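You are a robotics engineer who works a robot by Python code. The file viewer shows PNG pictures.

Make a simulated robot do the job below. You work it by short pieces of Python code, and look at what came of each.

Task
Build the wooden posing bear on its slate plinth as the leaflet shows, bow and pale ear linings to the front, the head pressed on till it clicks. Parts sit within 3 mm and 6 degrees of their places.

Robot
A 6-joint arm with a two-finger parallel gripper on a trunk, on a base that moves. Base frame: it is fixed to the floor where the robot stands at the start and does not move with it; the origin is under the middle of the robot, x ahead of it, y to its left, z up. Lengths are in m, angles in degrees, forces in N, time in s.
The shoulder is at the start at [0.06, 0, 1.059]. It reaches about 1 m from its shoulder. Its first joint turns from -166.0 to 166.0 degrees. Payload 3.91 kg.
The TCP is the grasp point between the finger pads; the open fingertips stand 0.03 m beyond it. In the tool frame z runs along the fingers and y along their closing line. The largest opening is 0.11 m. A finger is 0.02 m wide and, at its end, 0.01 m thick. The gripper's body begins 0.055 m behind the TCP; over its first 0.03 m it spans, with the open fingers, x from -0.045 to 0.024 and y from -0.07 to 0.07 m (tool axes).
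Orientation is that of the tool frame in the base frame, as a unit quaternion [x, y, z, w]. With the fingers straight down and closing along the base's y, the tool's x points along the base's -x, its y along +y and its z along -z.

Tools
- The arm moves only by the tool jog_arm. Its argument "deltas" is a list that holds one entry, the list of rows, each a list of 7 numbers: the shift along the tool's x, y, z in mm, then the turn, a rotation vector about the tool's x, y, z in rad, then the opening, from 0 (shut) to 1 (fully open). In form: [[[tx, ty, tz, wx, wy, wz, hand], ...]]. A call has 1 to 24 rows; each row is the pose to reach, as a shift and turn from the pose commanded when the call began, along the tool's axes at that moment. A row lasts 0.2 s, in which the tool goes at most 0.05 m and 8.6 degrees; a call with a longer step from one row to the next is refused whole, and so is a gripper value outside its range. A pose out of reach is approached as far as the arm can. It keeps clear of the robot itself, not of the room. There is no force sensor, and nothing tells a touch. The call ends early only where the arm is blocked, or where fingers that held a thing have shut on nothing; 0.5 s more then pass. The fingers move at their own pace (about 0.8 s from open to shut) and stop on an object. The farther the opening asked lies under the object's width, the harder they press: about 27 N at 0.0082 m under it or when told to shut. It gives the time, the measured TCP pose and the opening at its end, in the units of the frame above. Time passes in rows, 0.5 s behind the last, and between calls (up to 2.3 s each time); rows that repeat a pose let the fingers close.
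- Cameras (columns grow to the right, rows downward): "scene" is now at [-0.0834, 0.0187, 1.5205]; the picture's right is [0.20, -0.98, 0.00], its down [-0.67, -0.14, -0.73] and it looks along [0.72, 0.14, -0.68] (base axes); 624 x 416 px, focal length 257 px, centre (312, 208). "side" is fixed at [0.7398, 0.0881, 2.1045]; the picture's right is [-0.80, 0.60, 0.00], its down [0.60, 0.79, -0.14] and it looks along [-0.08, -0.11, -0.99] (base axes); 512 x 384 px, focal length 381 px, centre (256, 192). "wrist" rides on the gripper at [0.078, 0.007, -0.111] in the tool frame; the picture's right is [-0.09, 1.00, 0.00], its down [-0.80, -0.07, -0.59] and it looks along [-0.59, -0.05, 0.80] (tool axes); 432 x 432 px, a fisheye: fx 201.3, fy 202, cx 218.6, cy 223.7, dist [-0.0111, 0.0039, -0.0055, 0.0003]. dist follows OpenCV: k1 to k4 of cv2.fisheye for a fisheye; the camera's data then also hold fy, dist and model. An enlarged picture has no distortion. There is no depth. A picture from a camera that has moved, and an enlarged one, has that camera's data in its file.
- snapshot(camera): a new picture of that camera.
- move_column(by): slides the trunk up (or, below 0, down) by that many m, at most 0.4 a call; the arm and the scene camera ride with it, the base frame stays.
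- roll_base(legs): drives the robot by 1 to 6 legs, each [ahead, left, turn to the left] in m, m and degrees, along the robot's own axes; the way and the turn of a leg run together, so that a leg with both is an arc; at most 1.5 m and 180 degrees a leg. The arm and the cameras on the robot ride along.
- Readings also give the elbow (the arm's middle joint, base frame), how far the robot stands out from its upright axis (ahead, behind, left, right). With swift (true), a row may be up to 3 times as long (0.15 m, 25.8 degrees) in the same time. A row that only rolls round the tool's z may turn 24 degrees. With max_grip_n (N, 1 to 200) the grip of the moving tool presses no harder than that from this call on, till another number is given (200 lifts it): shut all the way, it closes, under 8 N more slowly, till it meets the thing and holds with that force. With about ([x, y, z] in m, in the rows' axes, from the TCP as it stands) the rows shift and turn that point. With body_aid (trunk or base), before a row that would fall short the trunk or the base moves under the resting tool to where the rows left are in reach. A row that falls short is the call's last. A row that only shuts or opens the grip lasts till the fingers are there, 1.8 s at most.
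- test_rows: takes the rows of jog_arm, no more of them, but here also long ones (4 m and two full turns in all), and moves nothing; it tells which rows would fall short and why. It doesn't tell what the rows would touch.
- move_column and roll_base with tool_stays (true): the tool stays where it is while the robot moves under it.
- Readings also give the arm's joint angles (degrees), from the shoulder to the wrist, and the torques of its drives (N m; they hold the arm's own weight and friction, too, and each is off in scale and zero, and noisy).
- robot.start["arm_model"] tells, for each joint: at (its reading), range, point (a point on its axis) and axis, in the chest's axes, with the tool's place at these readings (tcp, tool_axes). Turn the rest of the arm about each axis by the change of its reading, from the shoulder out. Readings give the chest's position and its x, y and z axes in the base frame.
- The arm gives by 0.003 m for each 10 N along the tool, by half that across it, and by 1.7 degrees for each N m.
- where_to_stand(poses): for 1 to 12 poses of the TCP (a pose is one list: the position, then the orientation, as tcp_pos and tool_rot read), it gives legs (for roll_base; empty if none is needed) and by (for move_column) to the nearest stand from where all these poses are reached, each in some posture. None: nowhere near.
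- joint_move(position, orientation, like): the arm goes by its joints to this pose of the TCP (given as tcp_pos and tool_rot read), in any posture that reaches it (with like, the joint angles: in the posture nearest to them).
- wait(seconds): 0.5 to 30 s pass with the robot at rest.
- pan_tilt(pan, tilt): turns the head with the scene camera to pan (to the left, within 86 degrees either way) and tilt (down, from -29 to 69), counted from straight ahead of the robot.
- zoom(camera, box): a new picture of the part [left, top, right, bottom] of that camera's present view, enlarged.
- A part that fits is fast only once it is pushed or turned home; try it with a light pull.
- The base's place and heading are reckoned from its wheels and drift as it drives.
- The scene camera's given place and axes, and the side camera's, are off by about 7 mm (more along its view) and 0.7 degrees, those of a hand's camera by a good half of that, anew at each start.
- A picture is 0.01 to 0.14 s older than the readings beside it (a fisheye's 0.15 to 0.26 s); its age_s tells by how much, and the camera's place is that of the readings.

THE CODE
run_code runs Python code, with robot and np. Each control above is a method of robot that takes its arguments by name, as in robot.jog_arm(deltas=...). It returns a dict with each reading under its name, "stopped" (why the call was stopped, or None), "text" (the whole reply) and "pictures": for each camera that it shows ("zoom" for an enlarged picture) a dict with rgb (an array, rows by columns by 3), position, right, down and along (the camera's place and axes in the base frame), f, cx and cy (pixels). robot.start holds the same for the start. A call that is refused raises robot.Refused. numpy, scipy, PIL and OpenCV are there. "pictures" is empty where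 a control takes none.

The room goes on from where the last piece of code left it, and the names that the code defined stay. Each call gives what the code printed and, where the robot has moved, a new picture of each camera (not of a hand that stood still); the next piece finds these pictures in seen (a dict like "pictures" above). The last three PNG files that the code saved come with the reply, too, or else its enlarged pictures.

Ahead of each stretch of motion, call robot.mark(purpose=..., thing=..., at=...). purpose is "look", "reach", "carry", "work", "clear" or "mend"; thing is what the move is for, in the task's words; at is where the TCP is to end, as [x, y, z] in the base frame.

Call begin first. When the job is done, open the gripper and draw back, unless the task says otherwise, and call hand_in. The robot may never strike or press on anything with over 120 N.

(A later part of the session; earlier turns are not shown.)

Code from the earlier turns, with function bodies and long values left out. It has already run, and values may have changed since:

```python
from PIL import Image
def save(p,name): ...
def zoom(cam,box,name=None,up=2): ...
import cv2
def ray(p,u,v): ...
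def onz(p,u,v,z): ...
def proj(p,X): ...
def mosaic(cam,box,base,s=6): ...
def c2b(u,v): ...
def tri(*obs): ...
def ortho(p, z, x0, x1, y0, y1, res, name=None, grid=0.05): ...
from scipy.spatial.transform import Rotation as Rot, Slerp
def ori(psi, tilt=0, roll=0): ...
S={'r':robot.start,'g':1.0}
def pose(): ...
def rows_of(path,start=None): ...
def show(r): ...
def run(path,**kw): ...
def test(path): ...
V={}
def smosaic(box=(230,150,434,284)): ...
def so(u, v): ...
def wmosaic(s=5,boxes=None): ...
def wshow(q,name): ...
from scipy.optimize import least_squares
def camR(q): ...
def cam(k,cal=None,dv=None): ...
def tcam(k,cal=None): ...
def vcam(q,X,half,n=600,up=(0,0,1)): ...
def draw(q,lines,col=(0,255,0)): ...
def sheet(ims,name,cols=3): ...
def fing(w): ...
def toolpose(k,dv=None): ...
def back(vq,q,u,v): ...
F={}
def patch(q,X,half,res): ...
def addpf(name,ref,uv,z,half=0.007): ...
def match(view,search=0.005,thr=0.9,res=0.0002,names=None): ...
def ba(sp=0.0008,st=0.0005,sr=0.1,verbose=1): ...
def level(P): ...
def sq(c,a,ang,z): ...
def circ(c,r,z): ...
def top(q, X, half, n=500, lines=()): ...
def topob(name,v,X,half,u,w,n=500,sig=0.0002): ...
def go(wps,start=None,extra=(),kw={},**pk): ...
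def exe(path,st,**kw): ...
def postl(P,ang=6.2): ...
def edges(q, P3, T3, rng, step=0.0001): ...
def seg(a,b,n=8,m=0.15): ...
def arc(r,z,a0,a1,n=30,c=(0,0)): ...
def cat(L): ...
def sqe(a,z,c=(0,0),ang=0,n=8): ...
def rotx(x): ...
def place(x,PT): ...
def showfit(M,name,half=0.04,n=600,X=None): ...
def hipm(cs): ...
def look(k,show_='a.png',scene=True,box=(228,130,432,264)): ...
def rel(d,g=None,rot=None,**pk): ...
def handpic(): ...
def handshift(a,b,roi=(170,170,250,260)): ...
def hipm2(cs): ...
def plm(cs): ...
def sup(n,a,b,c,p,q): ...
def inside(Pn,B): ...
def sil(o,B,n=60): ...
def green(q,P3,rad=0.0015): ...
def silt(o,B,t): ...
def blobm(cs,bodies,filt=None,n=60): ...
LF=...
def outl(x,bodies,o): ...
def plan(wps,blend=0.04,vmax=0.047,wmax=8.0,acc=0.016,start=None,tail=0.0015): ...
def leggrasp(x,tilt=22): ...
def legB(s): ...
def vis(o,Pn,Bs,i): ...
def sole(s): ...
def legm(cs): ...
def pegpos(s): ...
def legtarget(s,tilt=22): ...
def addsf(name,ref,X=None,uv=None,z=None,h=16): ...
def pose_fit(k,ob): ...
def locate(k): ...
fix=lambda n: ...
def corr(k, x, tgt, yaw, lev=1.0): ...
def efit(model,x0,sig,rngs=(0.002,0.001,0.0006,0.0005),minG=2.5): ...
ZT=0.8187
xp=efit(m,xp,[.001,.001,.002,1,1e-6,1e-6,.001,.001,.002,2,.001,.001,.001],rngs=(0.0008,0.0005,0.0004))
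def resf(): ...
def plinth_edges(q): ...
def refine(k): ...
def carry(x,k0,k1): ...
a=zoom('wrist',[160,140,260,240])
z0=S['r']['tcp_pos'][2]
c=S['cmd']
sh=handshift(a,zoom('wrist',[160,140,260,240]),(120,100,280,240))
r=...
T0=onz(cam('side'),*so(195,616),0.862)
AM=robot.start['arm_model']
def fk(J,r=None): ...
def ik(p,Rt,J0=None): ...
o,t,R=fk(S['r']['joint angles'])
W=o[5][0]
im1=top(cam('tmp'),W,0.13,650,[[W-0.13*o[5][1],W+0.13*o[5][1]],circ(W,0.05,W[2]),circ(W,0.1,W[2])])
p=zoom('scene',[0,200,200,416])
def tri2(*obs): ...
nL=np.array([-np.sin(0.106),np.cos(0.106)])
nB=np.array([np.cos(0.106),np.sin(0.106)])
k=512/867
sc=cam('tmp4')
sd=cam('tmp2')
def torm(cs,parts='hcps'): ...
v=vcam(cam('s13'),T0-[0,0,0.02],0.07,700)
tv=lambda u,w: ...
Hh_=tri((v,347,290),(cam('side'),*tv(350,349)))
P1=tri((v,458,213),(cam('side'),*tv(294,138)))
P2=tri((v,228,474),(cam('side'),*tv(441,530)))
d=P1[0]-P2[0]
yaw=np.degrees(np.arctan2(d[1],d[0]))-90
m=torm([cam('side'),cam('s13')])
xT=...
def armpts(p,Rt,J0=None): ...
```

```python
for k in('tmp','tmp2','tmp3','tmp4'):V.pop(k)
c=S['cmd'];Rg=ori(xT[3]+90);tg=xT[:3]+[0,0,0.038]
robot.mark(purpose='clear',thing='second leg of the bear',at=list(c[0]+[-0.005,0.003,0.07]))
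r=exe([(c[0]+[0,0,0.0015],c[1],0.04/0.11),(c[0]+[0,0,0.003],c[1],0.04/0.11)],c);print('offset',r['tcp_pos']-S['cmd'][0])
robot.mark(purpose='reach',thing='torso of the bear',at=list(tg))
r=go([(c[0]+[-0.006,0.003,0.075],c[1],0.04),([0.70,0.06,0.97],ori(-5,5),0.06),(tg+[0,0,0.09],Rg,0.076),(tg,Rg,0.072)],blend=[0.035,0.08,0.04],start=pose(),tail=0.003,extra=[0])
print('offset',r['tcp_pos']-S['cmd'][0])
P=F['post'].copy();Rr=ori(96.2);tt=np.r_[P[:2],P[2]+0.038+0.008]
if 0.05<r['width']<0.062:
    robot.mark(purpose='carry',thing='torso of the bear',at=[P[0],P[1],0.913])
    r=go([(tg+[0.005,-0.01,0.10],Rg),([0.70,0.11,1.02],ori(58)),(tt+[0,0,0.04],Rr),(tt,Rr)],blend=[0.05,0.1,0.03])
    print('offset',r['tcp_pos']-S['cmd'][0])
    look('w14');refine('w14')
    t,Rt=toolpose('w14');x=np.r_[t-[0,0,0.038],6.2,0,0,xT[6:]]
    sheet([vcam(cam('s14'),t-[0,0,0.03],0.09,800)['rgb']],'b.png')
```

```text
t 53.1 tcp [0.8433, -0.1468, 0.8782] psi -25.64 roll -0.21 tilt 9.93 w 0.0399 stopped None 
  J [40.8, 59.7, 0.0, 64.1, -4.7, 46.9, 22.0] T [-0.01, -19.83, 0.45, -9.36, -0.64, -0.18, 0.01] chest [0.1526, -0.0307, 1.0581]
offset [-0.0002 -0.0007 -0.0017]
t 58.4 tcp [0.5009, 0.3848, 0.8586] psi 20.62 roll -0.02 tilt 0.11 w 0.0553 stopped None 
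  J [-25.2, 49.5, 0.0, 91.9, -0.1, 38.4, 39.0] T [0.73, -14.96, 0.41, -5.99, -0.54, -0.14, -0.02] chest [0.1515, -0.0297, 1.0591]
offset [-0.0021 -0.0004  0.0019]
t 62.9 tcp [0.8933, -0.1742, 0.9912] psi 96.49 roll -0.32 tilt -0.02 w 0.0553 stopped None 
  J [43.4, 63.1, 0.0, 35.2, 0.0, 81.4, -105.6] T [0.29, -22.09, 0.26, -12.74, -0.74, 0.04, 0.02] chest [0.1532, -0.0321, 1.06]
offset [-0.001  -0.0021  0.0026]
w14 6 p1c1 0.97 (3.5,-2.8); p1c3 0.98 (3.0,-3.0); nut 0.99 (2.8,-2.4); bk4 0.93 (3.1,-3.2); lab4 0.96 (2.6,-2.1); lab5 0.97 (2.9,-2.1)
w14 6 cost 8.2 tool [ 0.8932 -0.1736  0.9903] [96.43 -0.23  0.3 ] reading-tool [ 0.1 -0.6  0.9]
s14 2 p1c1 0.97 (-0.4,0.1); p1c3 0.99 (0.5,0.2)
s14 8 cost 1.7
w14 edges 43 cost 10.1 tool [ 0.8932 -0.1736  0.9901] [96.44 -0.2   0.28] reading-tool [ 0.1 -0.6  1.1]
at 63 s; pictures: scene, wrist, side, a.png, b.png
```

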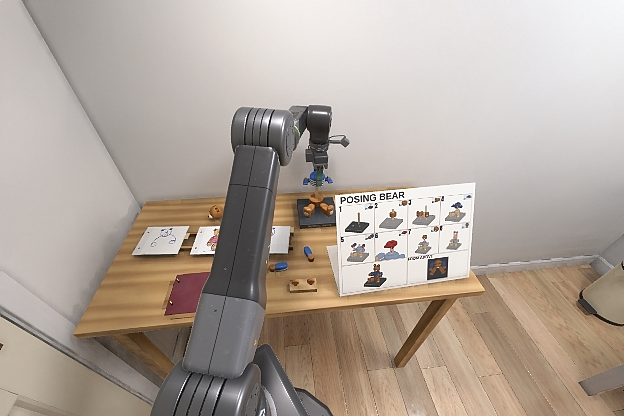

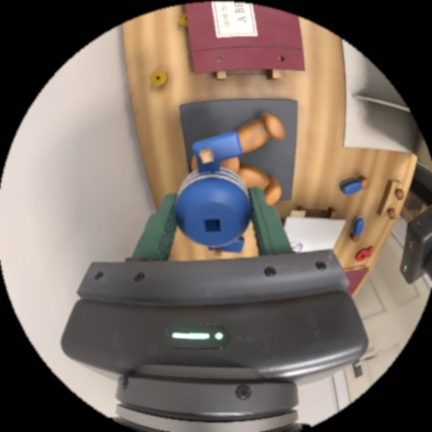

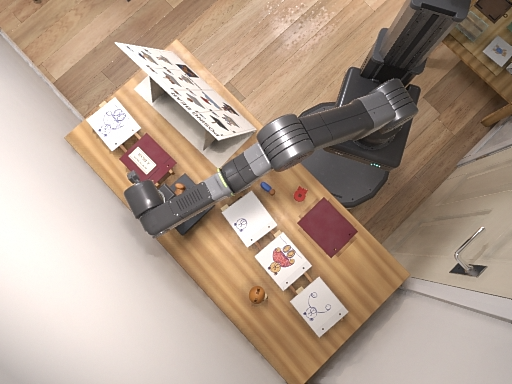

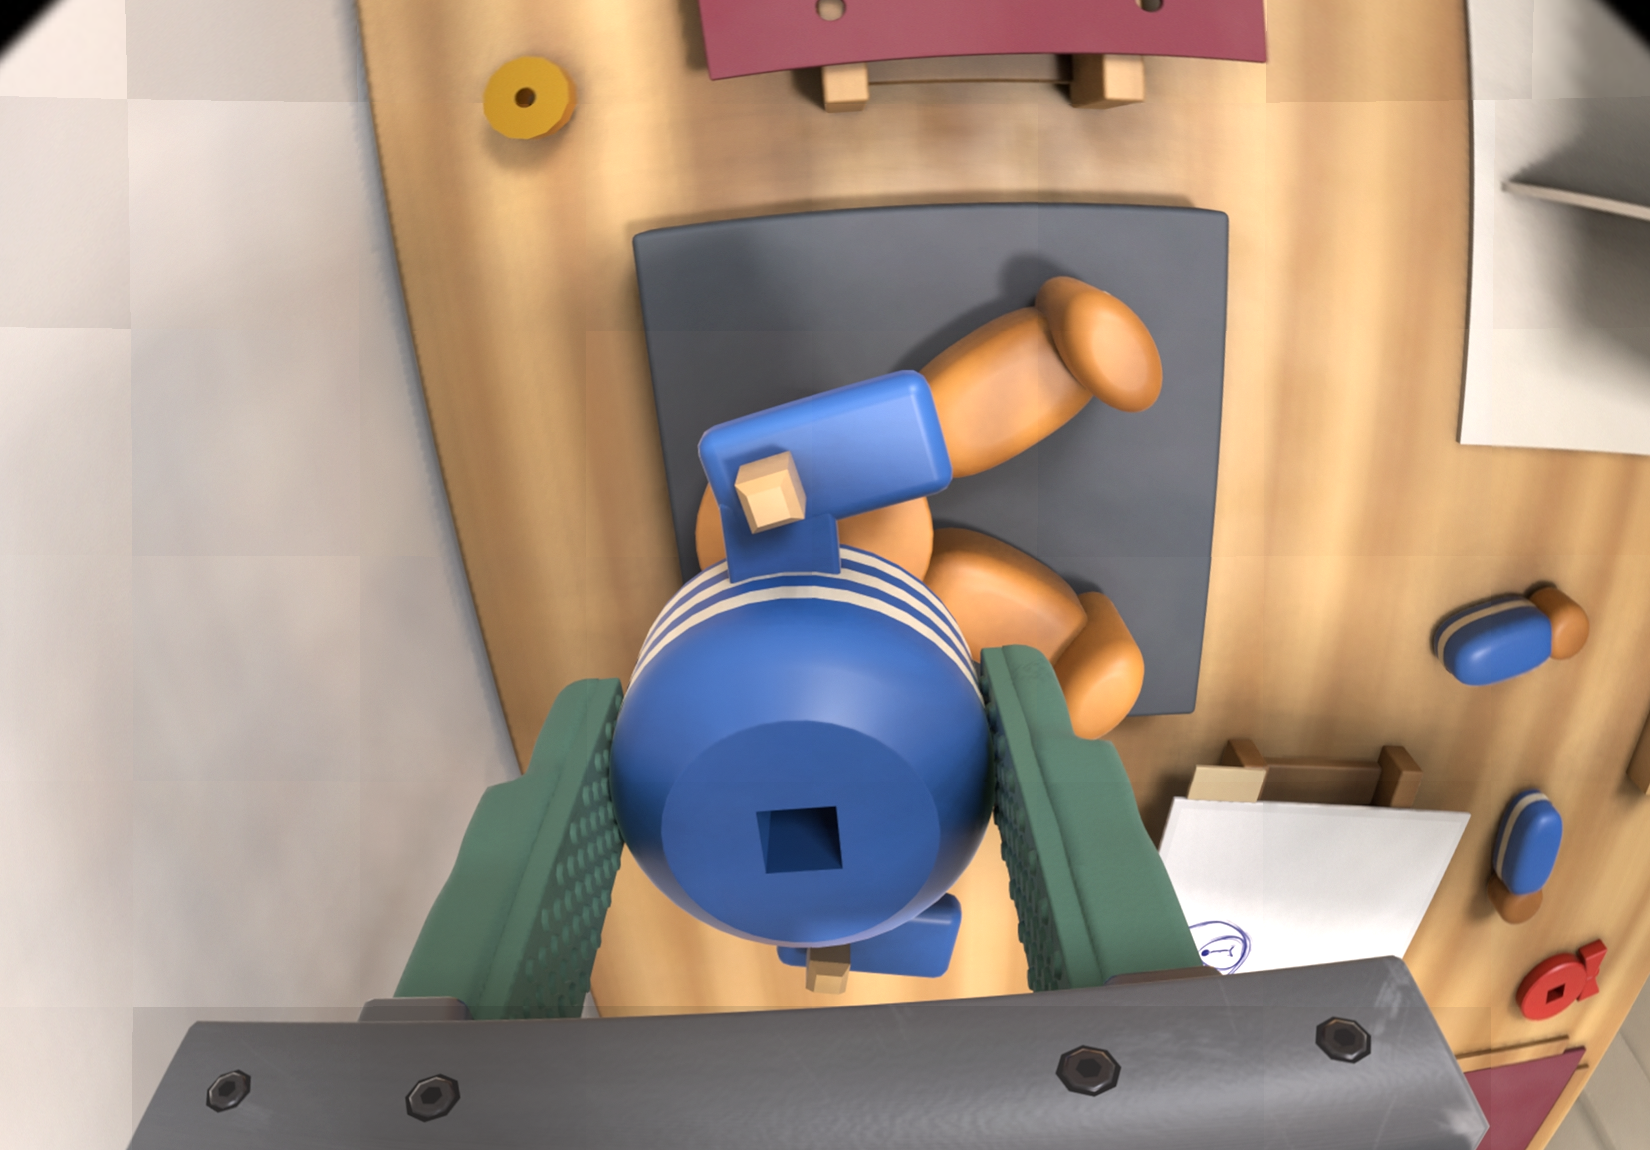

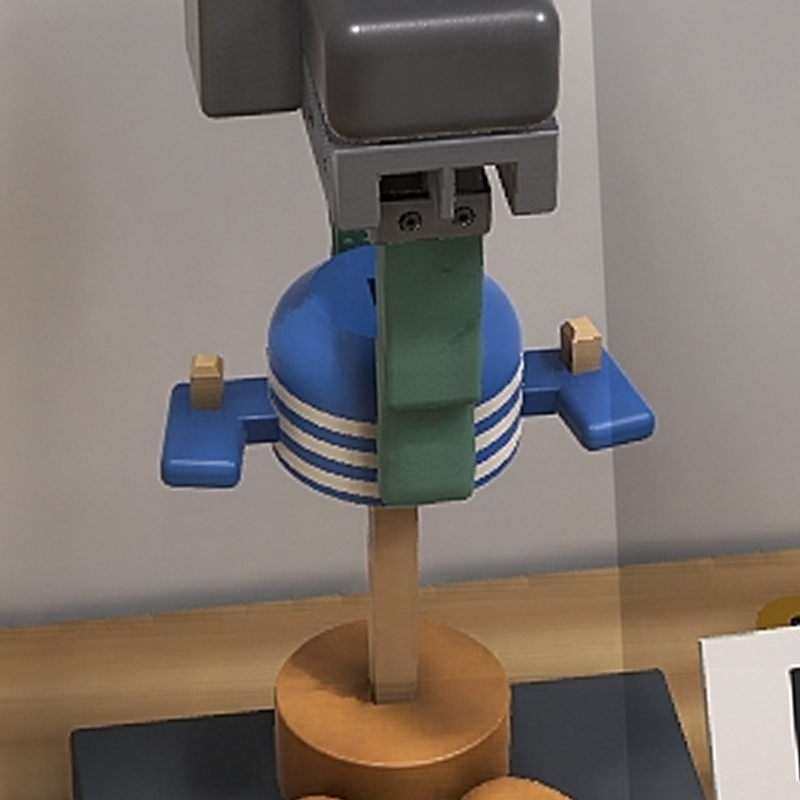

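```python
v=vcam(cam('s14'),t-[0,0,0.03],0.09,800);q=cam('w14')
Pr=tri((q,769+250,507+250),(v,580,324));Pl=tri((q,827+250,985+250),(v,207,360));print(Pr,Pl,(Pr[0]+Pl[0])/2,np.linalg.norm(Pr[0]-Pl[0]))
c=(Pr[0]+Pl[0])/2
def cylsil(q,x,r,z0,z1,n=8):
    o=rotx(x).inv().apply(q['position']-x[:3]);a=np.arctan2(o[1],o[0]);b=np.arccos(r/np.hypot(o[0],o[1]))
    return place(x,cat([seg([r*np.cos(a+s*b),r*np.sin(a+s*b),z0],[r*np.cos(a+s*b),r*np.sin(a+s*b),z1],n,0) for s in(1,-1)]))
def tm(kw,ks):
    a,b=torm([cam(kw)]),torm([cam(ks)],'p');qs=cam(ks)
    def m(x):
        B=b(x)[0];return a(x)+[(qs,*cat([B[1:],cylsil(qs,x,0.0284,0.018,0.027)]))]
    return m
m=tm('w14','s14');x=efit(m,np.r_[c-[0,0,xT[10]],6.2,0,0,xT[6:]],[.003,.003,.003,2,2,2,.0003,.0002,.0001,.0002,.0003,1],rngs=(0.001,0.0006,0.0004),minG=1);showfit(m(x),'a.png',0.055,600);xt=x
P=np.r_[(F['post'][:2]+xp[:2])/2,F['post'][2]];print('offset',(x[:3]-P)*1000,(x[:3]-F['post'])*1000)
xx=efit(lambda y:[(cam('s14'),*place(np.r_[P[0],y[0],0.88,6.2,0,0],cat([seg([0.005,0.005,0],[0.005,0.005,0.04],15),seg([-0.005,-0.005,0],[-0.005,-0.005,0.04],15)])))],[P[1]],[0.002],rngs=(0.0008,0.0005));print(P)
```

```text
(array([ 0.8976, -0.214 ,  0.9764]), [0.0002, 0.0002]) (array([ 0.8882, -0.1303,  0.9766]), [0.0004, 0.0004]) [ 0.8929 -0.1721  0.9765] 0.08423251577307769
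fit [0.8928, -0.1721, 0.9508, 6.6417, -0.2129, 0.2155, 0.0399, 0.0189, 0.0423, 0.0001, 0.026, 12.1122] sd [0.0003, 0.0001, 0.0002, 0.116, 0.1421, 0.3803] rms 0.51
offset [-1.2207 -0.3032  8.1731] [-1.5838 -0.0111  8.1731]
fit [-0.172] sd [0.0001] rms 0.34
[ 0.894  -0.1718  0.9426]
at 63 s; pictures: a.png
```

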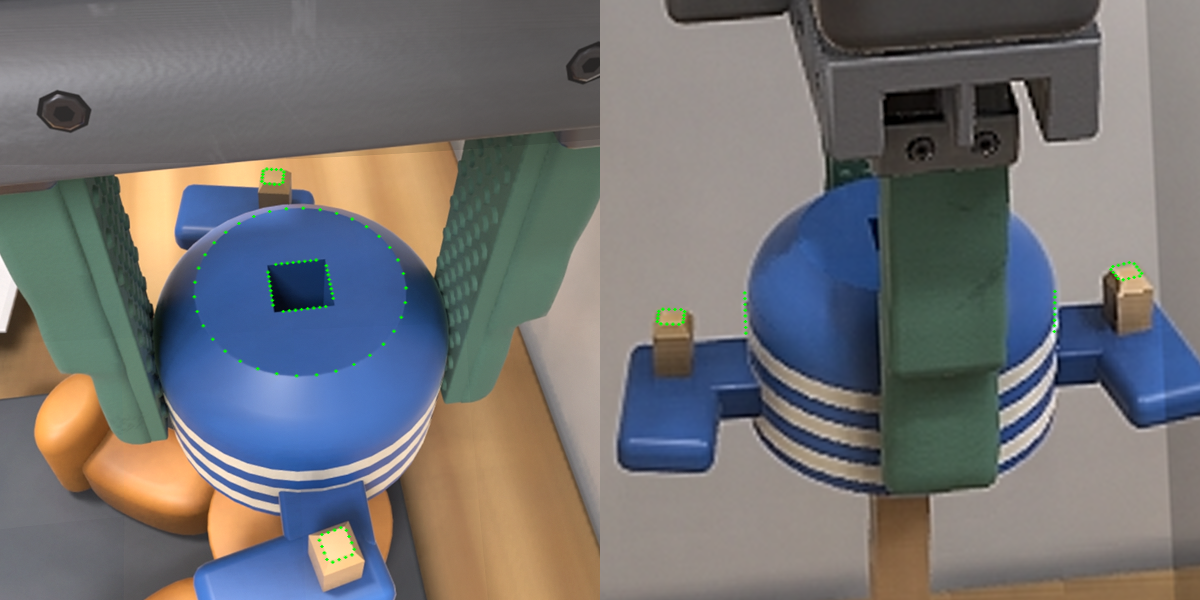

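```python
a=zoom('wrist',[160,130,260,230]);roi=(150,40,330,160);z0=S['r']['tcp_pos'][2];c=S['cmd'];Rn=Rot.from_euler('zx',[-0.4,0.15],degrees=True)*c[1]
r=go([(c[0]+[0.0011,-0.0002,-0.005],Rn),(c[0]+[0.0011,-0.0002,-0.015],Rn)],vmax=0.0035,acc=0.004,blend=0.001)
sh=handshift(a,zoom('wrist',[160,130,260,230]),roi);print(sh,z0-r['tcp_pos'][2])
if z0-r['tcp_pos'][2]>0.0128 and abs(sh[1])<4:
    r=rel([0,0,-(0.9508-0.8747-0.015)-0.001],vmax=0.012,acc=0.005);print(handshift(a,zoom('wrist',[160,130,260,230]),roi),z0-r['tcp_pos'][2])
p=zoom('scene',[265,165,369,234],'b.png',1)
```

```text
t 64.5 tcp [0.8942, -0.1734, 0.9746] psi 96.00 roll -0.01 tilt 0.16 w 0.0553 stopped None 
  J [43.4, 64.0, 0.0, 35.9, 0.0, 80.0, -105.0] T [-0.14, -21.61, 0.19, -12.63, -0.65, -0.38, -0.03] chest [0.153, -0.0321, 1.06]
(0, 0, 0.99) 0.016599999999999948
t 66.2 tcp [0.8945, -0.173, 0.9159] psi 96.00 roll 0.00 tilt -0.00 w 0.0553 stopped None 
  J [43.3, 67.6, 0.0, 38.3, 0.0, 74.0, -105.0] T [-2.5, -18.65, 0.23, -10.11, -0.09, -0.41, 0.01] chest [0.153, -0.0321, 1.0586]
(0, 0, 0.87) 0.07529999999999992
at 66 s; pictures: scene, wrist, side, b.png
```

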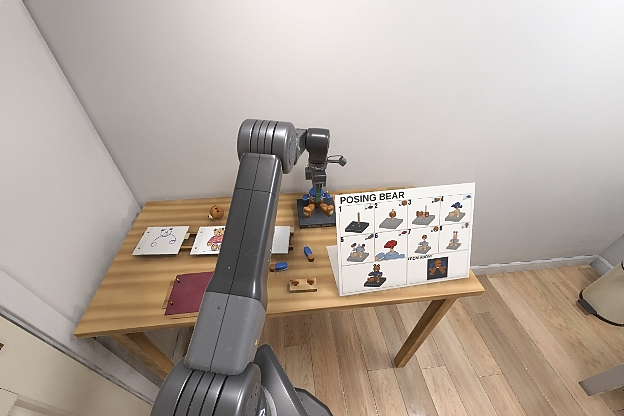

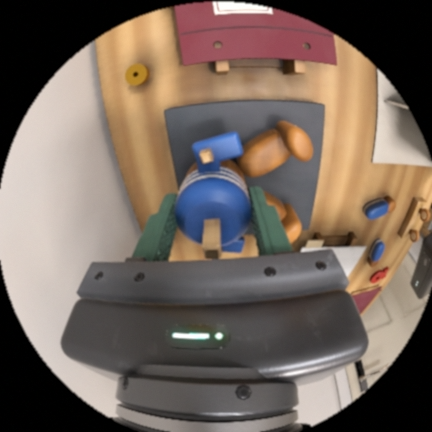

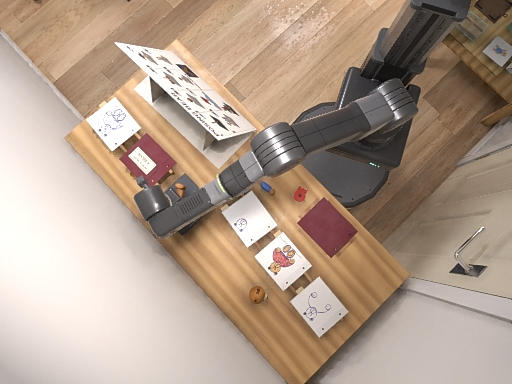

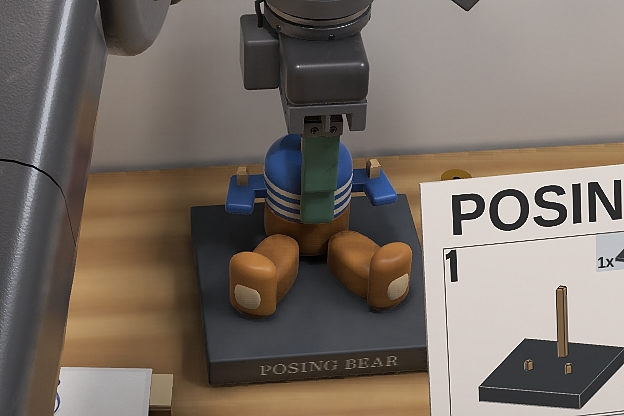

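```python
look('w15',None);refine('w15')
x=carry(xt,'w14','w15');print(x[:6])
def armB(s):
    a,b,c,p,q,z1,px,pr,pc,pq,z2=s[:11];return [(np.array([0,0,z1]),np.array([a,b,c,p,q])),(np.array([px,0,z2]),np.array([pr,pr,pc,2.0,pq]))]
as0=[0.0225,0.0115,0.01,2.6,3,0.011,0.0245,0.0107,0.009,4,0.0115];asig=[.002,.001,.002,.4,1,.002,.002,.001,.002,1,.002]
A1=onz(cam('side'),*so(735,448),0.832);A2=onz(cam('side'),*so(646,507),0.832);print(A1,A2)
cs=[cam(v) for v in('side','w1','s2','w14')]
fl=lambda ci,i,Pn:Pn[:,2]>0.008
x=np.r_[A1[:2],-158,A2[:2],101,as0]
for it in range(3):
    m1,m2=blobm(cs,armB,fl),blobm(cs,armB,fl)
    m=lambda x:m1(np.r_[x[:2],ZT,x[2],0,0,x[6:]])+m2(np.r_[x[3:5],ZT,x[5],0,0,x[6:]])
    x=efit(m,x,[.003,.003,4,.003,.003,4,*asig],rngs=(0.0015,0.0008,0.0005) if it==0 else (0.0008,0.0005),minG=1.5)
xa1,xa2=np.r_[x[:2],ZT,x[2],0,0,x[6:]],np.r_[x[3:5],ZT,x[5],0,0,x[6:]]
def showfit(M,name,half=0.04,n=600,X=None,cols=4):
    ims=[]
    for q,P3,T3 in M:
        c=P3.mean(0) if X is None else X;up=(1,0,0) if q['cam']=='side' else (0,0,1)
        v=vcam(q,c,half,n,up);im=v['rgb'].copy()
        for u in proj(v,P3)-0.5:cv2.circle(im,tuple(np.int32(u*16)),16,(0,255,0),-1,cv2.LINE_AA,4)
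        ims.append(im)
    sheet(ims,name,cols)
showfit(m(x),'a.png',0.036,420)
```

```text
w15 4 p1c1 0.97 (-0.4,-0.3); p1c3 0.98 (0.3,-0.7); nut 0.99 (1.0,-1.3); bk4 0.92 (-2.7,1.4)
w15 4 cost 3.3 tool [ 0.8938 -0.1724  0.9156] [95.91 -0.06  0.05] reading-tool [ 0.7 -0.6  0.3]
s15 2 p1c1 0.97 (-0.6,0.3); p1c3 0.99 (0.4,0.2)
s15 8 cost 2.0
w15 edges 41 cost 4.2 tool [ 0.8941 -0.1727  0.9153] [95.93 -0.01  0.21] reading-tool [ 0.4 -0.3  0.6]
[ 0.8935 -0.1714  0.876   6.1352 -0.2853  0.4083]
[ 0.6596 -0.1404  0.832 ] [ 0.6021 -0.0525  0.832 ]
fit [0.6606, -0.1393, -156.8944, 0.603, -0.0529, 102.3116, 0.0219, 0.0109, 0.0089, 2.7482, 4.3585, 0.0121, 0.0261, 0.0109, 0.0071, 4.5814, 0.0134] sd [0.0001, 0.0001, 0.1278, 0.0, 0.0001, 0.1144] rms 0.45
fit [0.6605, -0.1393, -157.0727, 0.603, -0.0529, 102.4545, 0.0218, 0.0109, 0.0082, 2.7314, 5.1995, 0.0122, 0.026, 0.0109, 0.0075, 5.9079, 0.0125] sd [0.0001, 0.0001, 0.1124, 0.0, 0.0001, 0.1024] rms 0.51
fit [0.6606, -0.1393, -156.8724, 0.603, -0.0529, 102.4606, 0.0217, 0.0109, 0.0079, 2.7607, 5.5375, 0.0123, 0.0261, 0.0109, 0.0077, 6.3678, 0.0122] sd [0.0001, 0.0001, 0.1218, 0.0, 0.0001, 0.108] rms 0.45
at 66 s; pictures: a.png
```

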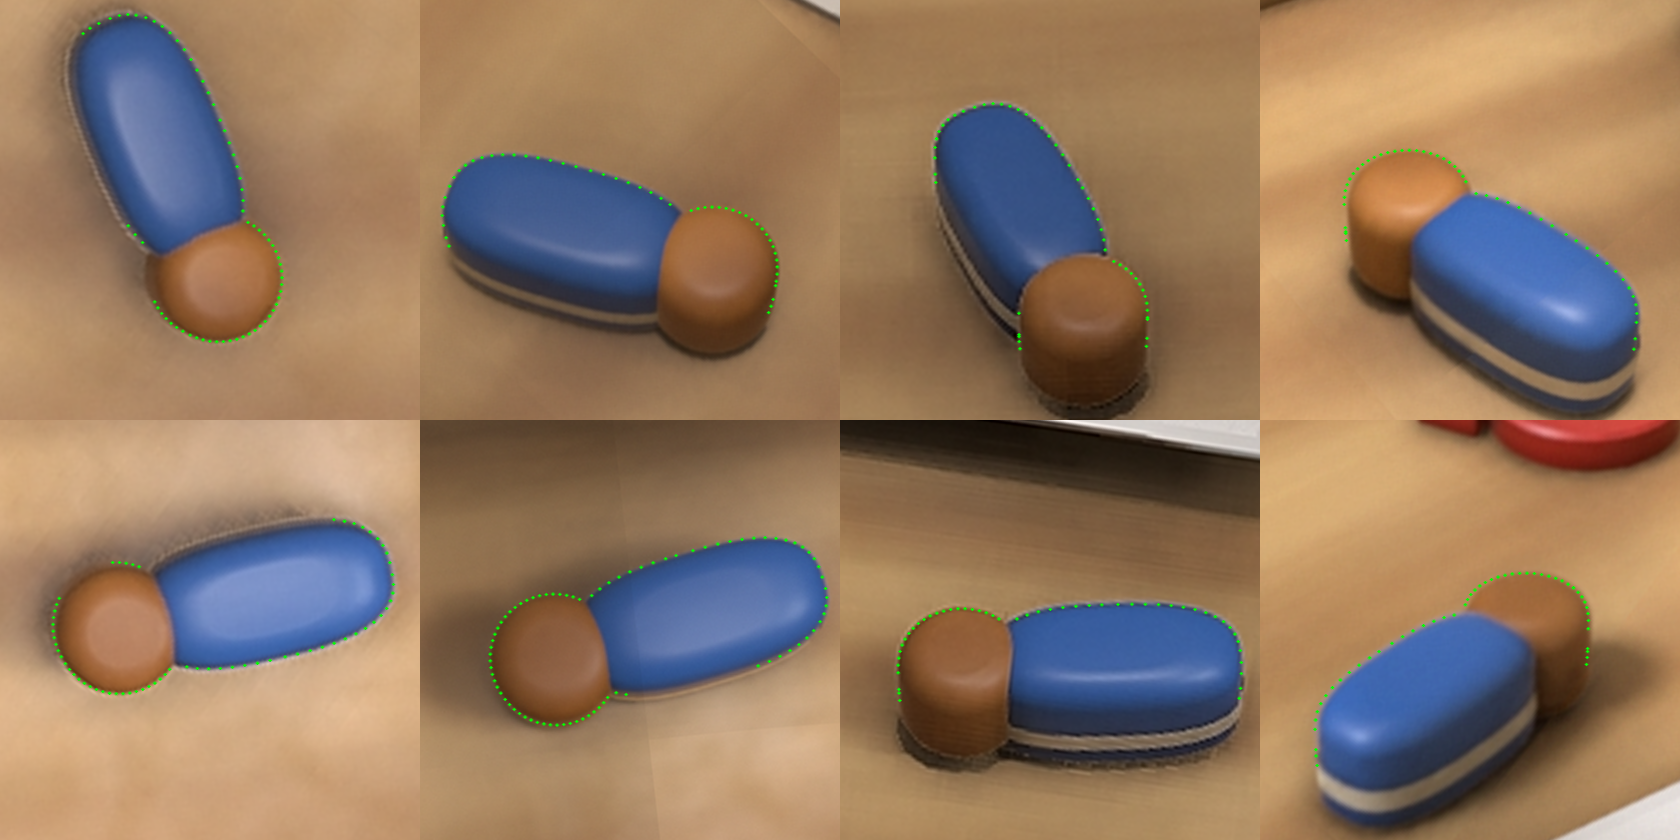

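```python
LF['position']=np.array([(xp[11]-xp[12])/2,0,50.]);L=[]
for s in(1,-1):
    an=180-s*12;x0=np.r_[np.array([0,s*0.0423])+0.0115*np.array([np.cos(np.radians(an)),np.sin(np.radians(an))]),0,an,0,0,xa1[6:]]
    m=blobm([LF],armB);x=efit(m,x0,[.002,.002,1e-6,2,1e-6,1e-6,*fix(11)],rngs=(0.001,0.0006))
    print('peg in arm frame',rotx(x).inv().apply(np.array([0,s*0.0423,0])-x[:3]));L+=outl(x,armB,LF['position'])+[sq((0,s*0.0423),0.007,-s*12,0)]
L+=[circ((0,0),0.0284,0),[[0,.06,0],[0,-.06,0]]]
Image.fromarray(draw(LF,L)[80:600,100:900]).resize((1600,1040),Image.LANCZOS).save('b.png')
xt2=carry(xt,'w14','w15')
def shelf(x):
    zs=x[0];o=[]
    for k,xx in(('w14',xt),('s14',xt)):
        s=sq((0,-0.0423),0.007,12,zs);s2=sq((0,0.0423),0.007,-12,zs)
        o.append((cam(k),*place(xx,seg(s[2],s[3],8) if k[0]=='w' else cat([seg(s[1],s[2],8),seg(s2[1],s2[2],8)]))))
    return o
zs=efit(shelf,[0.015],[0.003],rngs=(0.0008,0.0005))
q=cam('w15');X=xt2[:3]+rotx(xt2).apply([-0.008,-0.0423,zs[0]])
def tl(x,L):return x[:3]+rotx(x).apply(L)
sheet([top(q,X,0.03,600,[tl(xt2,sq((0,-0.0423),0.007,12,zs[0])),tl(xt2,sq((0,-0.0423),0.0047,12,0.026)),tl(xt2,[[0,-0.02,zs[0]],[0,-0.06,zs[0]]])]),top(q,F['post'],0.012,600,[sq(P,0.0075,6.2,P[2])])],'a.png')
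```

```text
fit [-0.0104, 0.0443, 167.9994] sd [0.0001, 0.0, 0.1192] rms 0.75
peg in arm frame [-0.0106 -0.0002  0.    ]
fit [-0.0107, -0.0437, 191.8122] sd [0.0001, 0.0, 0.1272] rms 0.74
peg in arm frame [-0.0107  0.0008  0.    ]
fit [0.0147] sd [0.0001] rms 0.54
at 66 s; pictures: b.png, a.png
```

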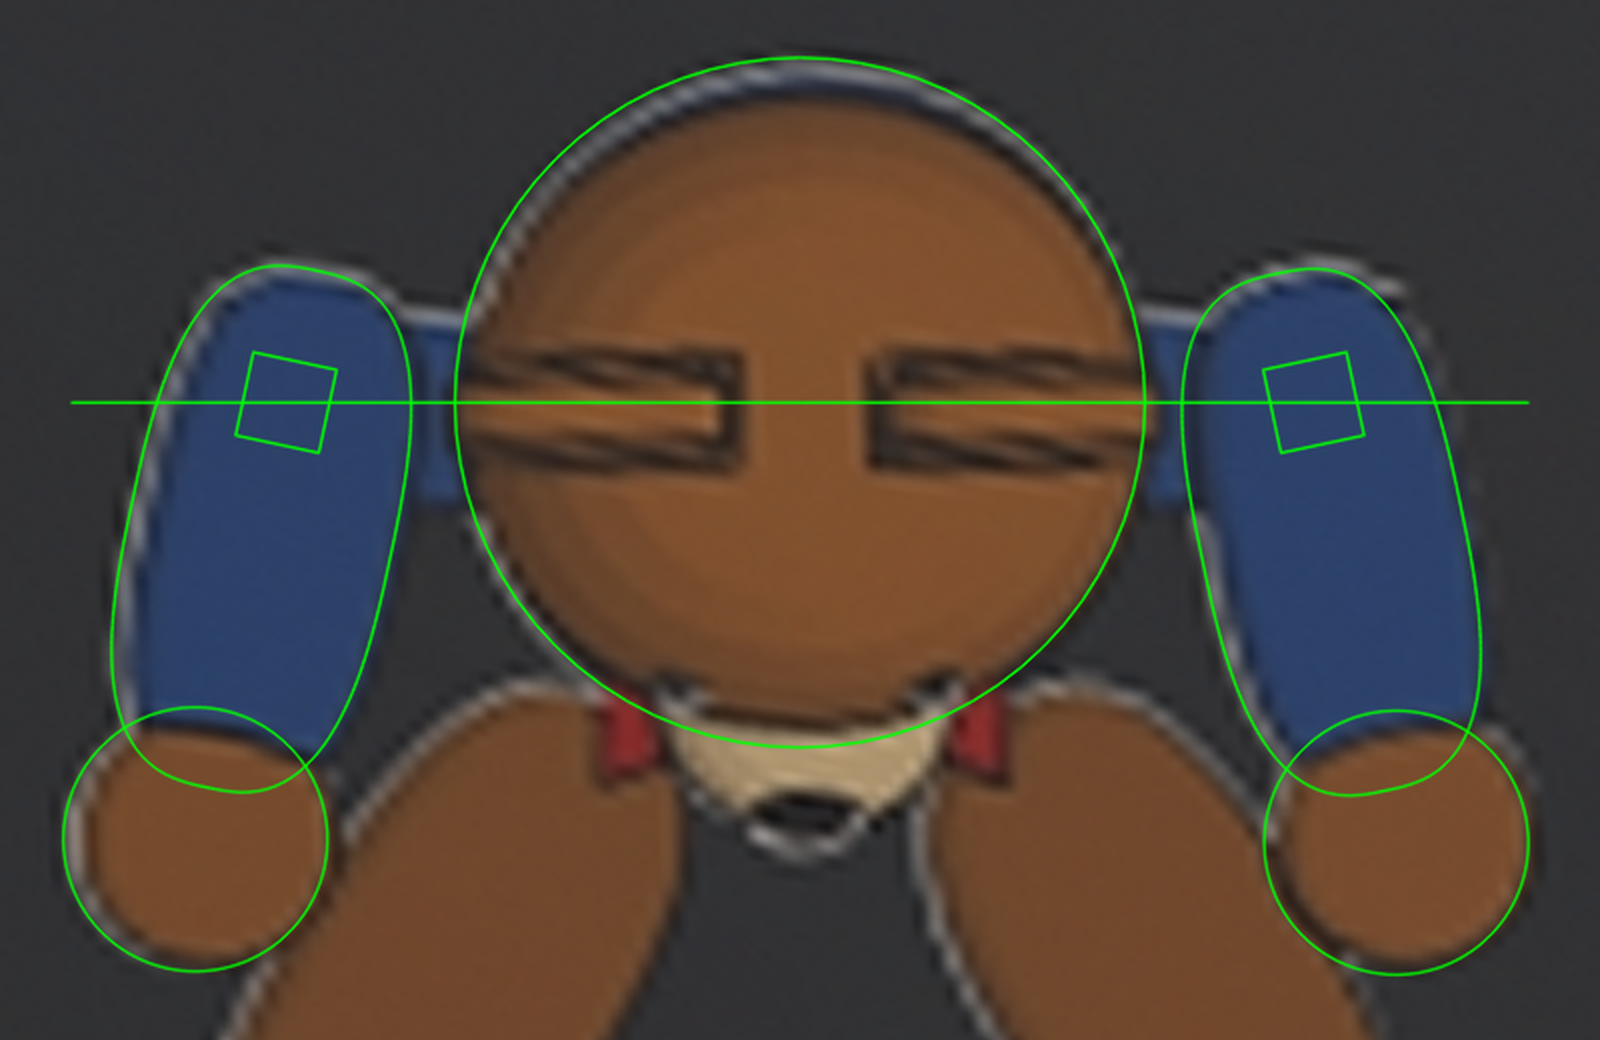

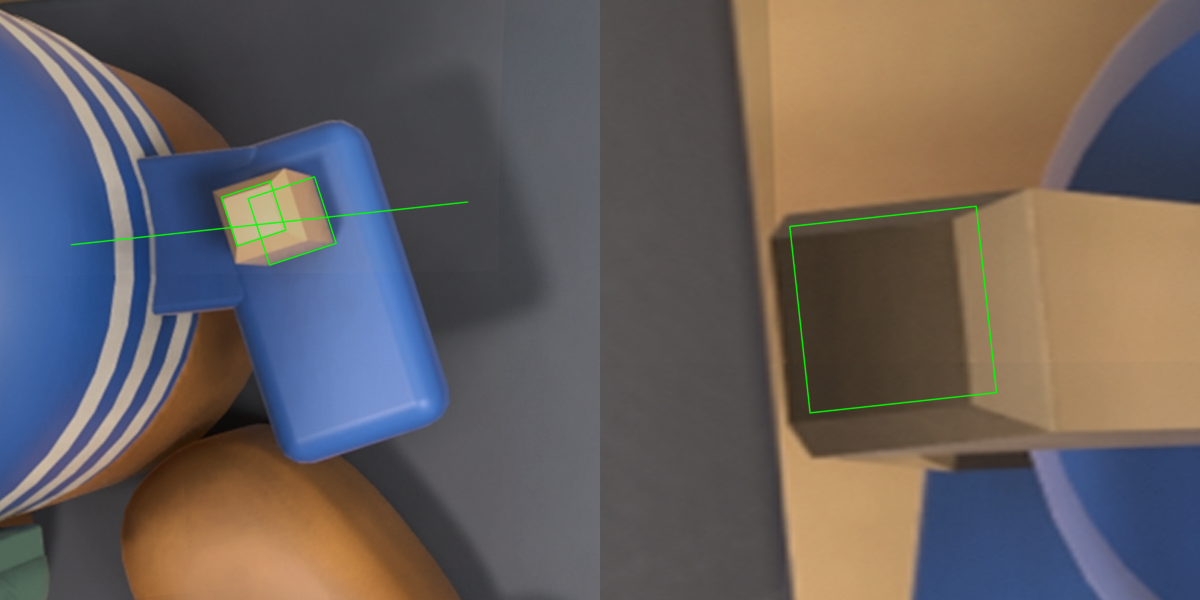

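```python
TLc=tri((cam('s1'),765,211),(cam('side'),*so(877,475)));BLc=tri((cam('s1'),793,817),(cam('side'),*so(829,603)));print(TLc,BLc)
TLc,BLc=TLc[0],BLc[0];eu=TLc-BLc;Lh=np.linalg.norm(eu);eu/=Lh;ew=np.cross(eu,[0,0,1]);ew/=np.linalg.norm(ew);print(ew)
def boxp(xr,yr,zr,n=6):return np.array([[x,y,z] for x in np.linspace(*xr,n) for y in np.linspace(*yr,n) for z in np.linspace(*zr,n)])
HP=np.vstack([boxp((-.026,.026),(-.061,.061),(-.05,-.11),8),boxp((.065,.112),(-.007,.03),(-.098,-.16)),boxp((-.046,-.02),(-.025,.025),(-.07,-.12),4),boxp((-.03,.03),(-.03,.03),(-.11,-.2),5),boxp((-.01,.01),(-.035,.035),(-.05,.03),4)])
def clear(path):
    J=None;dl=9;bk=0;lf=0;Js=[]
    for p,Rt,g in path:
        J=ik(p,Rt,J);Js.append(J);o,_,_=fk(J);W,a=o[5];e1=np.cross(a,[0,0,1]);e1/=np.linalg.norm(e1);e2=np.cross(a,e1);t=np.linspace(0,6.28,24)[:,None]
        Pn=np.vstack([W+s*a+r_*(np.cos(t)*e1+np.sin(t)*e2) for s,r_ in((0.096,0.034),(-0.039,0.039),(-0.04,0.02),(-0.04,0.001))]+[p+Rt.apply(HP)])
        d=Pn-BLc;cl=np.outer(np.clip(d@eu,0,Lh),eu)+np.outer(np.clip(d@ew,0,0.42),ew);dl=min(dl,np.linalg.norm(d-cl,axis=1).min());bk=max(bk,(Pn[:,:2]@nB).max());lf=max(lf,(Pn[:,:2]@nL).max())
    print(len(path),'rows; leaflet %.3f back wall %.3f left wall %.3f'%(dl,0.987-bk,0.45-lf),'J',np.round(np.min(Js,0)),np.round(np.max(Js,0)))
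def armgrasp(x):return x[:3]+rotx(x).apply([0.0162,0,0.0335]),ori(x[3]+180)
tg,Rg=armgrasp(xa1);c=S['cmd']
wps=[(c[0]+[0,0,0.085],c[1],0.07),([0.78,-0.125,0.975],ori(40),0.045),(tg+[0.005,0.004,0.075],Rg,0.036),(tg+[0,0,0.026],Rg,0.036)]
clear(plan(wps,start=c,blend=[0.025,0.05,0.025]));clear([(tg,Rg,0)])
```

```text
(array([ 0.655 , -0.2101,  1.0816]), [0.0001, 0.0001]) (array([ 0.5048, -0.2337,  0.8224]), [0.0004, 0.0004])
[ 0.1552 -0.9879  0.    ]
17 rows; leaflet 0.017 back wall 0.054 left wall 0.450 J [  41.   41.   -0.   37.   -0.   39. -105.] [ 45.  67.   0.  95.   0.  81. -33.]
1 rows; leaflet 0.023 back wall 0.301 left wall 0.450 J [ 45.  49.   0.  95.  -0.  36. -33.] [ 45.  49.   0.  95.  -0.  36. -33.]
at 66 s; pictures: none, as the robot has not moved
```

```python
robot.mark(purpose='clear',thing='torso of the bear',at=list(c[0]+[0,0,0.085]))
r=exe([(c[0]+[0,0,0.001],c[1],0.07/0.11),(c[0]+[0,0,0.002],c[1],0.07/0.11)],c);print('offset',r['tcp_pos']-S['cmd'][0])
robot.mark(purpose='reach',thing='first arm of the bear',at=list(tg))
p0=pose()[0]
wps=[(p0+[0,0,0.085],c[1],0.07),([0.78,-0.11,0.975],ori(40),0.045),(tg+[0.005,0.008,0.07],Rg,0.036),(tg+[0,0,0.026],Rg,0.036)]
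clear(plan(wps,start=pose(),blend=[0.025,0.05,0.025]))
r=go(wps,start=pose(),blend=[0.025,0.05,0.025]);print('offset',r['tcp_pos']-S['cmd'][0])
look('w16',None);V['t16']=dict(zoom('side',[135,175,220,239]),cam='side')
m=torm([cam('t16'),cam('s16')],'cp');xt3=efit(m,np.r_[P[:2],0.8752,6.2,0,0,xt[6:]],[.0004,.0004,.002,3,.5,.5,*fix(6)],rngs=(0.0012,0.0008,0.0005),minG=1);M1=m(xt3)
m=blobm([cam('w16')],armB,fl);x=efit(m,xa1,[.002,.002,.0003,2,1e-6,1e-6,*fix(11)]);showfit(M1+m(x),'a.png',0.055,560)
```

```text
t 67.3 tcp [0.8953, -0.1725, 0.9143] psi 96.00 roll -0.03 tilt 0.65 w 0.0696 stopped None 
  J [43.5, 67.8, 0.0, 38.0, 0.6, 74.2, -105.2] T [-0.1, -21.76, 0.25, -11.82, -0.73, 0.06, 0.0] chest [0.1536, -0.0318, 1.0587]
offset [-0.0001 -0.0002  0.0008]
17 rows; leaflet 0.022 back wall 0.054 left wall 0.450 J [  40.   41.   -0.   37.   -0.   39. -105.] [ 45.  67.   0.  95.   1.  81. -33.]
t 71.0 tcp [0.6445, -0.1441, 0.8776] psi 22.96 roll -0.27 tilt 0.18 w 0.0376 stopped None 
  J [44.6, 45.8, 0.0, 95.3, -0.3, 38.6, -32.9] T [0.04, -15.22, 0.21, -6.06, -0.54, -0.04, 0.0] chest [0.1521, -0.0307, 1.0599]
offset [-0.0012  0.0016 -0.0006]
w16 11 p1c1 0.98 (-1.0,-1.9); p1c2 0.95 (-1.1,-1.4); p2c 0.96 (-1.0,-2.5); p2c4 0.95 (-1.2,-2.4); p2face 0.93 (-1.5,-2.6); p2feet 0.95 (-0.8,-2.1); p2hR 0.99 (-0.9,-2.1); p3c3 0.93 (-0.6,-3.2); bk1 0.98 (-0.8,-4.7); lab4 0.97 (-3.0,-0.5); lab5 0.97 (-2.8,-0.4)
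w16 11 cost 12.6 tool [ 0.6452 -0.1433  0.8793] [22.89 -0.28  0.23] reading-tool [-0.7 -0.8 -1.7]
s16 4 p1c1 0.96 (-0.5,0.2); p1nose 0.98 (0.1,0.3); p1eL 0.99 (0.2,0.4); p1eR 0.99 (0.2,0.3)
s16 7 cost 1.0
fit [0.8945, -0.1719, 0.8751, 5.8001, -0.4705, 0.0021] sd [0.0002, 0.0001, 0.0002, 0.1454, 0.182, 0.2957] rms 0.56
fit [0.6604, -0.1392, 0.8189, -156.6079] sd [0.0002, 0.0001, 0.0003, 0.1394] rms 0.6
at 71 s; pictures: scene, wrist, side, a.png
```

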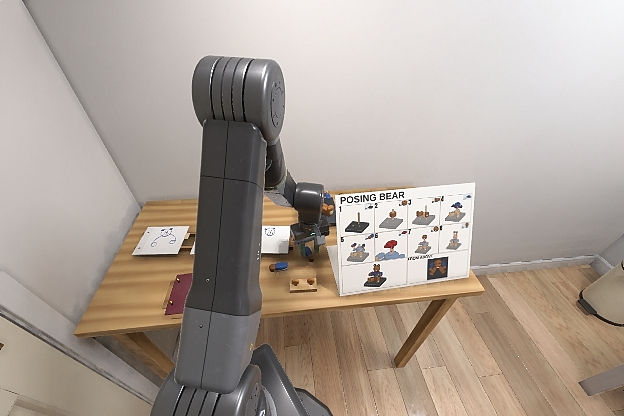

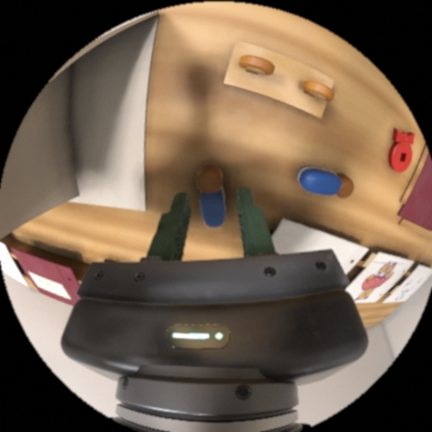

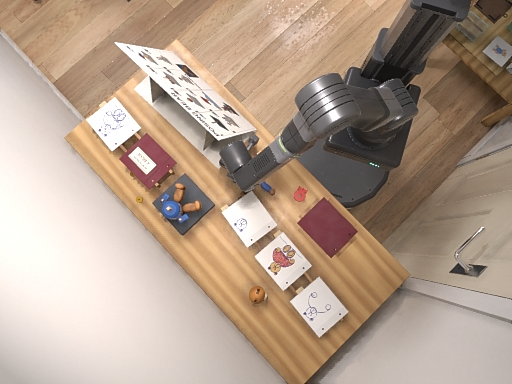

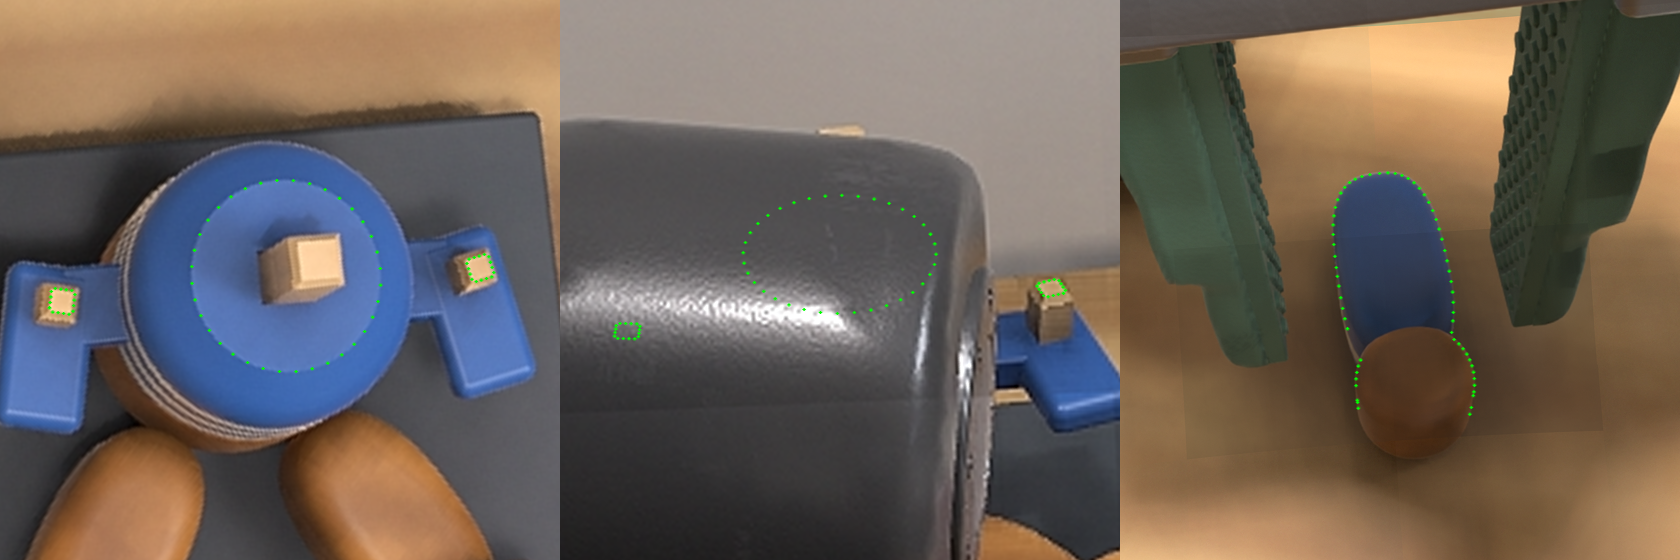

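```python
def armseat(s,xT_):
    an=xT_[3]+180-s*12;pg=np.r_[xT_[:2],0.8751]+Rot.from_euler('z',xT_[3],degrees=True).apply([0,s*0.0423,0.0147])
    return np.r_[pg+0.0103*np.array([np.cos(np.radians(an)),np.sin(np.radians(an)),0]),an,0,0,xa1[6:]]
def best(k):
    t,Rt=toolpose(k);return (t+V[k]['tcp'])/2,Rt
xs_=armseat(-1,xt3);tt,Rr=armgrasp(xs_)
r=go([(tg,Rg,0.032)],start=best('w16'),extra=[0],tail=0);print('offset',r['tcp_pos']-S['cmd'][0])
wps=[(tg+[0.01,0.008,0.07],Rg),(tt+[-0.03,0,0.06],Rr),(tt+[0,0,0.045],Rr),(tt+[0,0,0.019],Rr)]
clear(plan(wps,start=S['cmd'],blend=[0.035,0.03,0.015]));clear([(tt,Rr,0)])
if 0.018<r['width']<0.025:
    robot.mark(purpose='carry',thing='first arm of the bear',at=list(tt))
    r=go(wps,blend=[0.035,0.03,0.015]);print('offset',r['tcp_pos']-S['cmd'][0])
    look('w17',None);refine('w17')
    t,Rt=toolpose('w17');x=xs_.copy();x[:3]+=t-tt
    m=blobm([cam('w17'),cam('s17')],armB,fl);showfit(m(x),'a.png',0.06,800)
```

```text
t 72.6 tcp [0.6447, -0.1464, 0.8507] psi 23.18 roll 0.02 tilt -0.11 w 0.0211 stopped None 
  J [45.0, 49.2, 0.0, 94.9, -0.2, 35.9, -33.6] T [-0.18, -15.59, 0.39, -5.8, -0.45, 0.04, -0.03] chest [0.1521, -0.0307, 1.0599]
offset [-0.001  -0.0007 -0.0015]
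11 rows; leaflet 0.000 back wall 0.078 left wall 0.450 J [ 44.  43.  -0.  39.  -0.  37. -33.] [ 48.  65.   0.  95.  -0.  77. -31.]
1 rows; leaflet 0.099 back wall 0.078 left wall 0.450 J [ 48.  66.  -0.  40.  -0.  74. -31.] [ 48.  66.  -0.  40.  -0.  74. -31.]
t 75.0 tcp [0.8754, -0.223, 0.9414] psi 18.06 roll 0.00 tilt -0.00 w 0.0209 stopped None 
  J [47.6, 65.2, 0.0, 39.0, 0.0, 75.7, -31.3] T [0.03, -21.77, 0.35, -11.82, -0.75, -0.01, 0.01] chest [0.1528, -0.0317, 1.0583]
offset [ 0.0018 -0.0009 -0.0009]
w17 9 p1c3 0.99 (0.8,-1.6); p1eL 0.99 (0.7,-1.5); p1eR 0.99 (0.7,-1.4); lab1 0.99 (0.2,-1.4); lab2 0.99 (0.4,-1.6); lab3 0.99 (0.4,-1.5); nut 0.99 (0.1,-1.8); lab4 1.00 (0.3,-1.4); lab5 1.00 (0.2,-1.4)
w17 9 cost 3.8 tool [ 0.8752 -0.222   0.9424] [18.12  0.06  0.04] reading-tool [ 0.2 -1.  -1. ]
s17 2 p1c1 0.97 (-0.2,0.2); p1c3 0.99 (0.5,0.2)
s17 4 cost 0.8
w17 edges 57 cost 7.1 tool [ 0.8752 -0.2217  0.9424] [18.1  -0.    0.06] reading-tool [ 0.2 -1.3 -1. ]
at 75 s; pictures: scene, wrist, side, a.png
```

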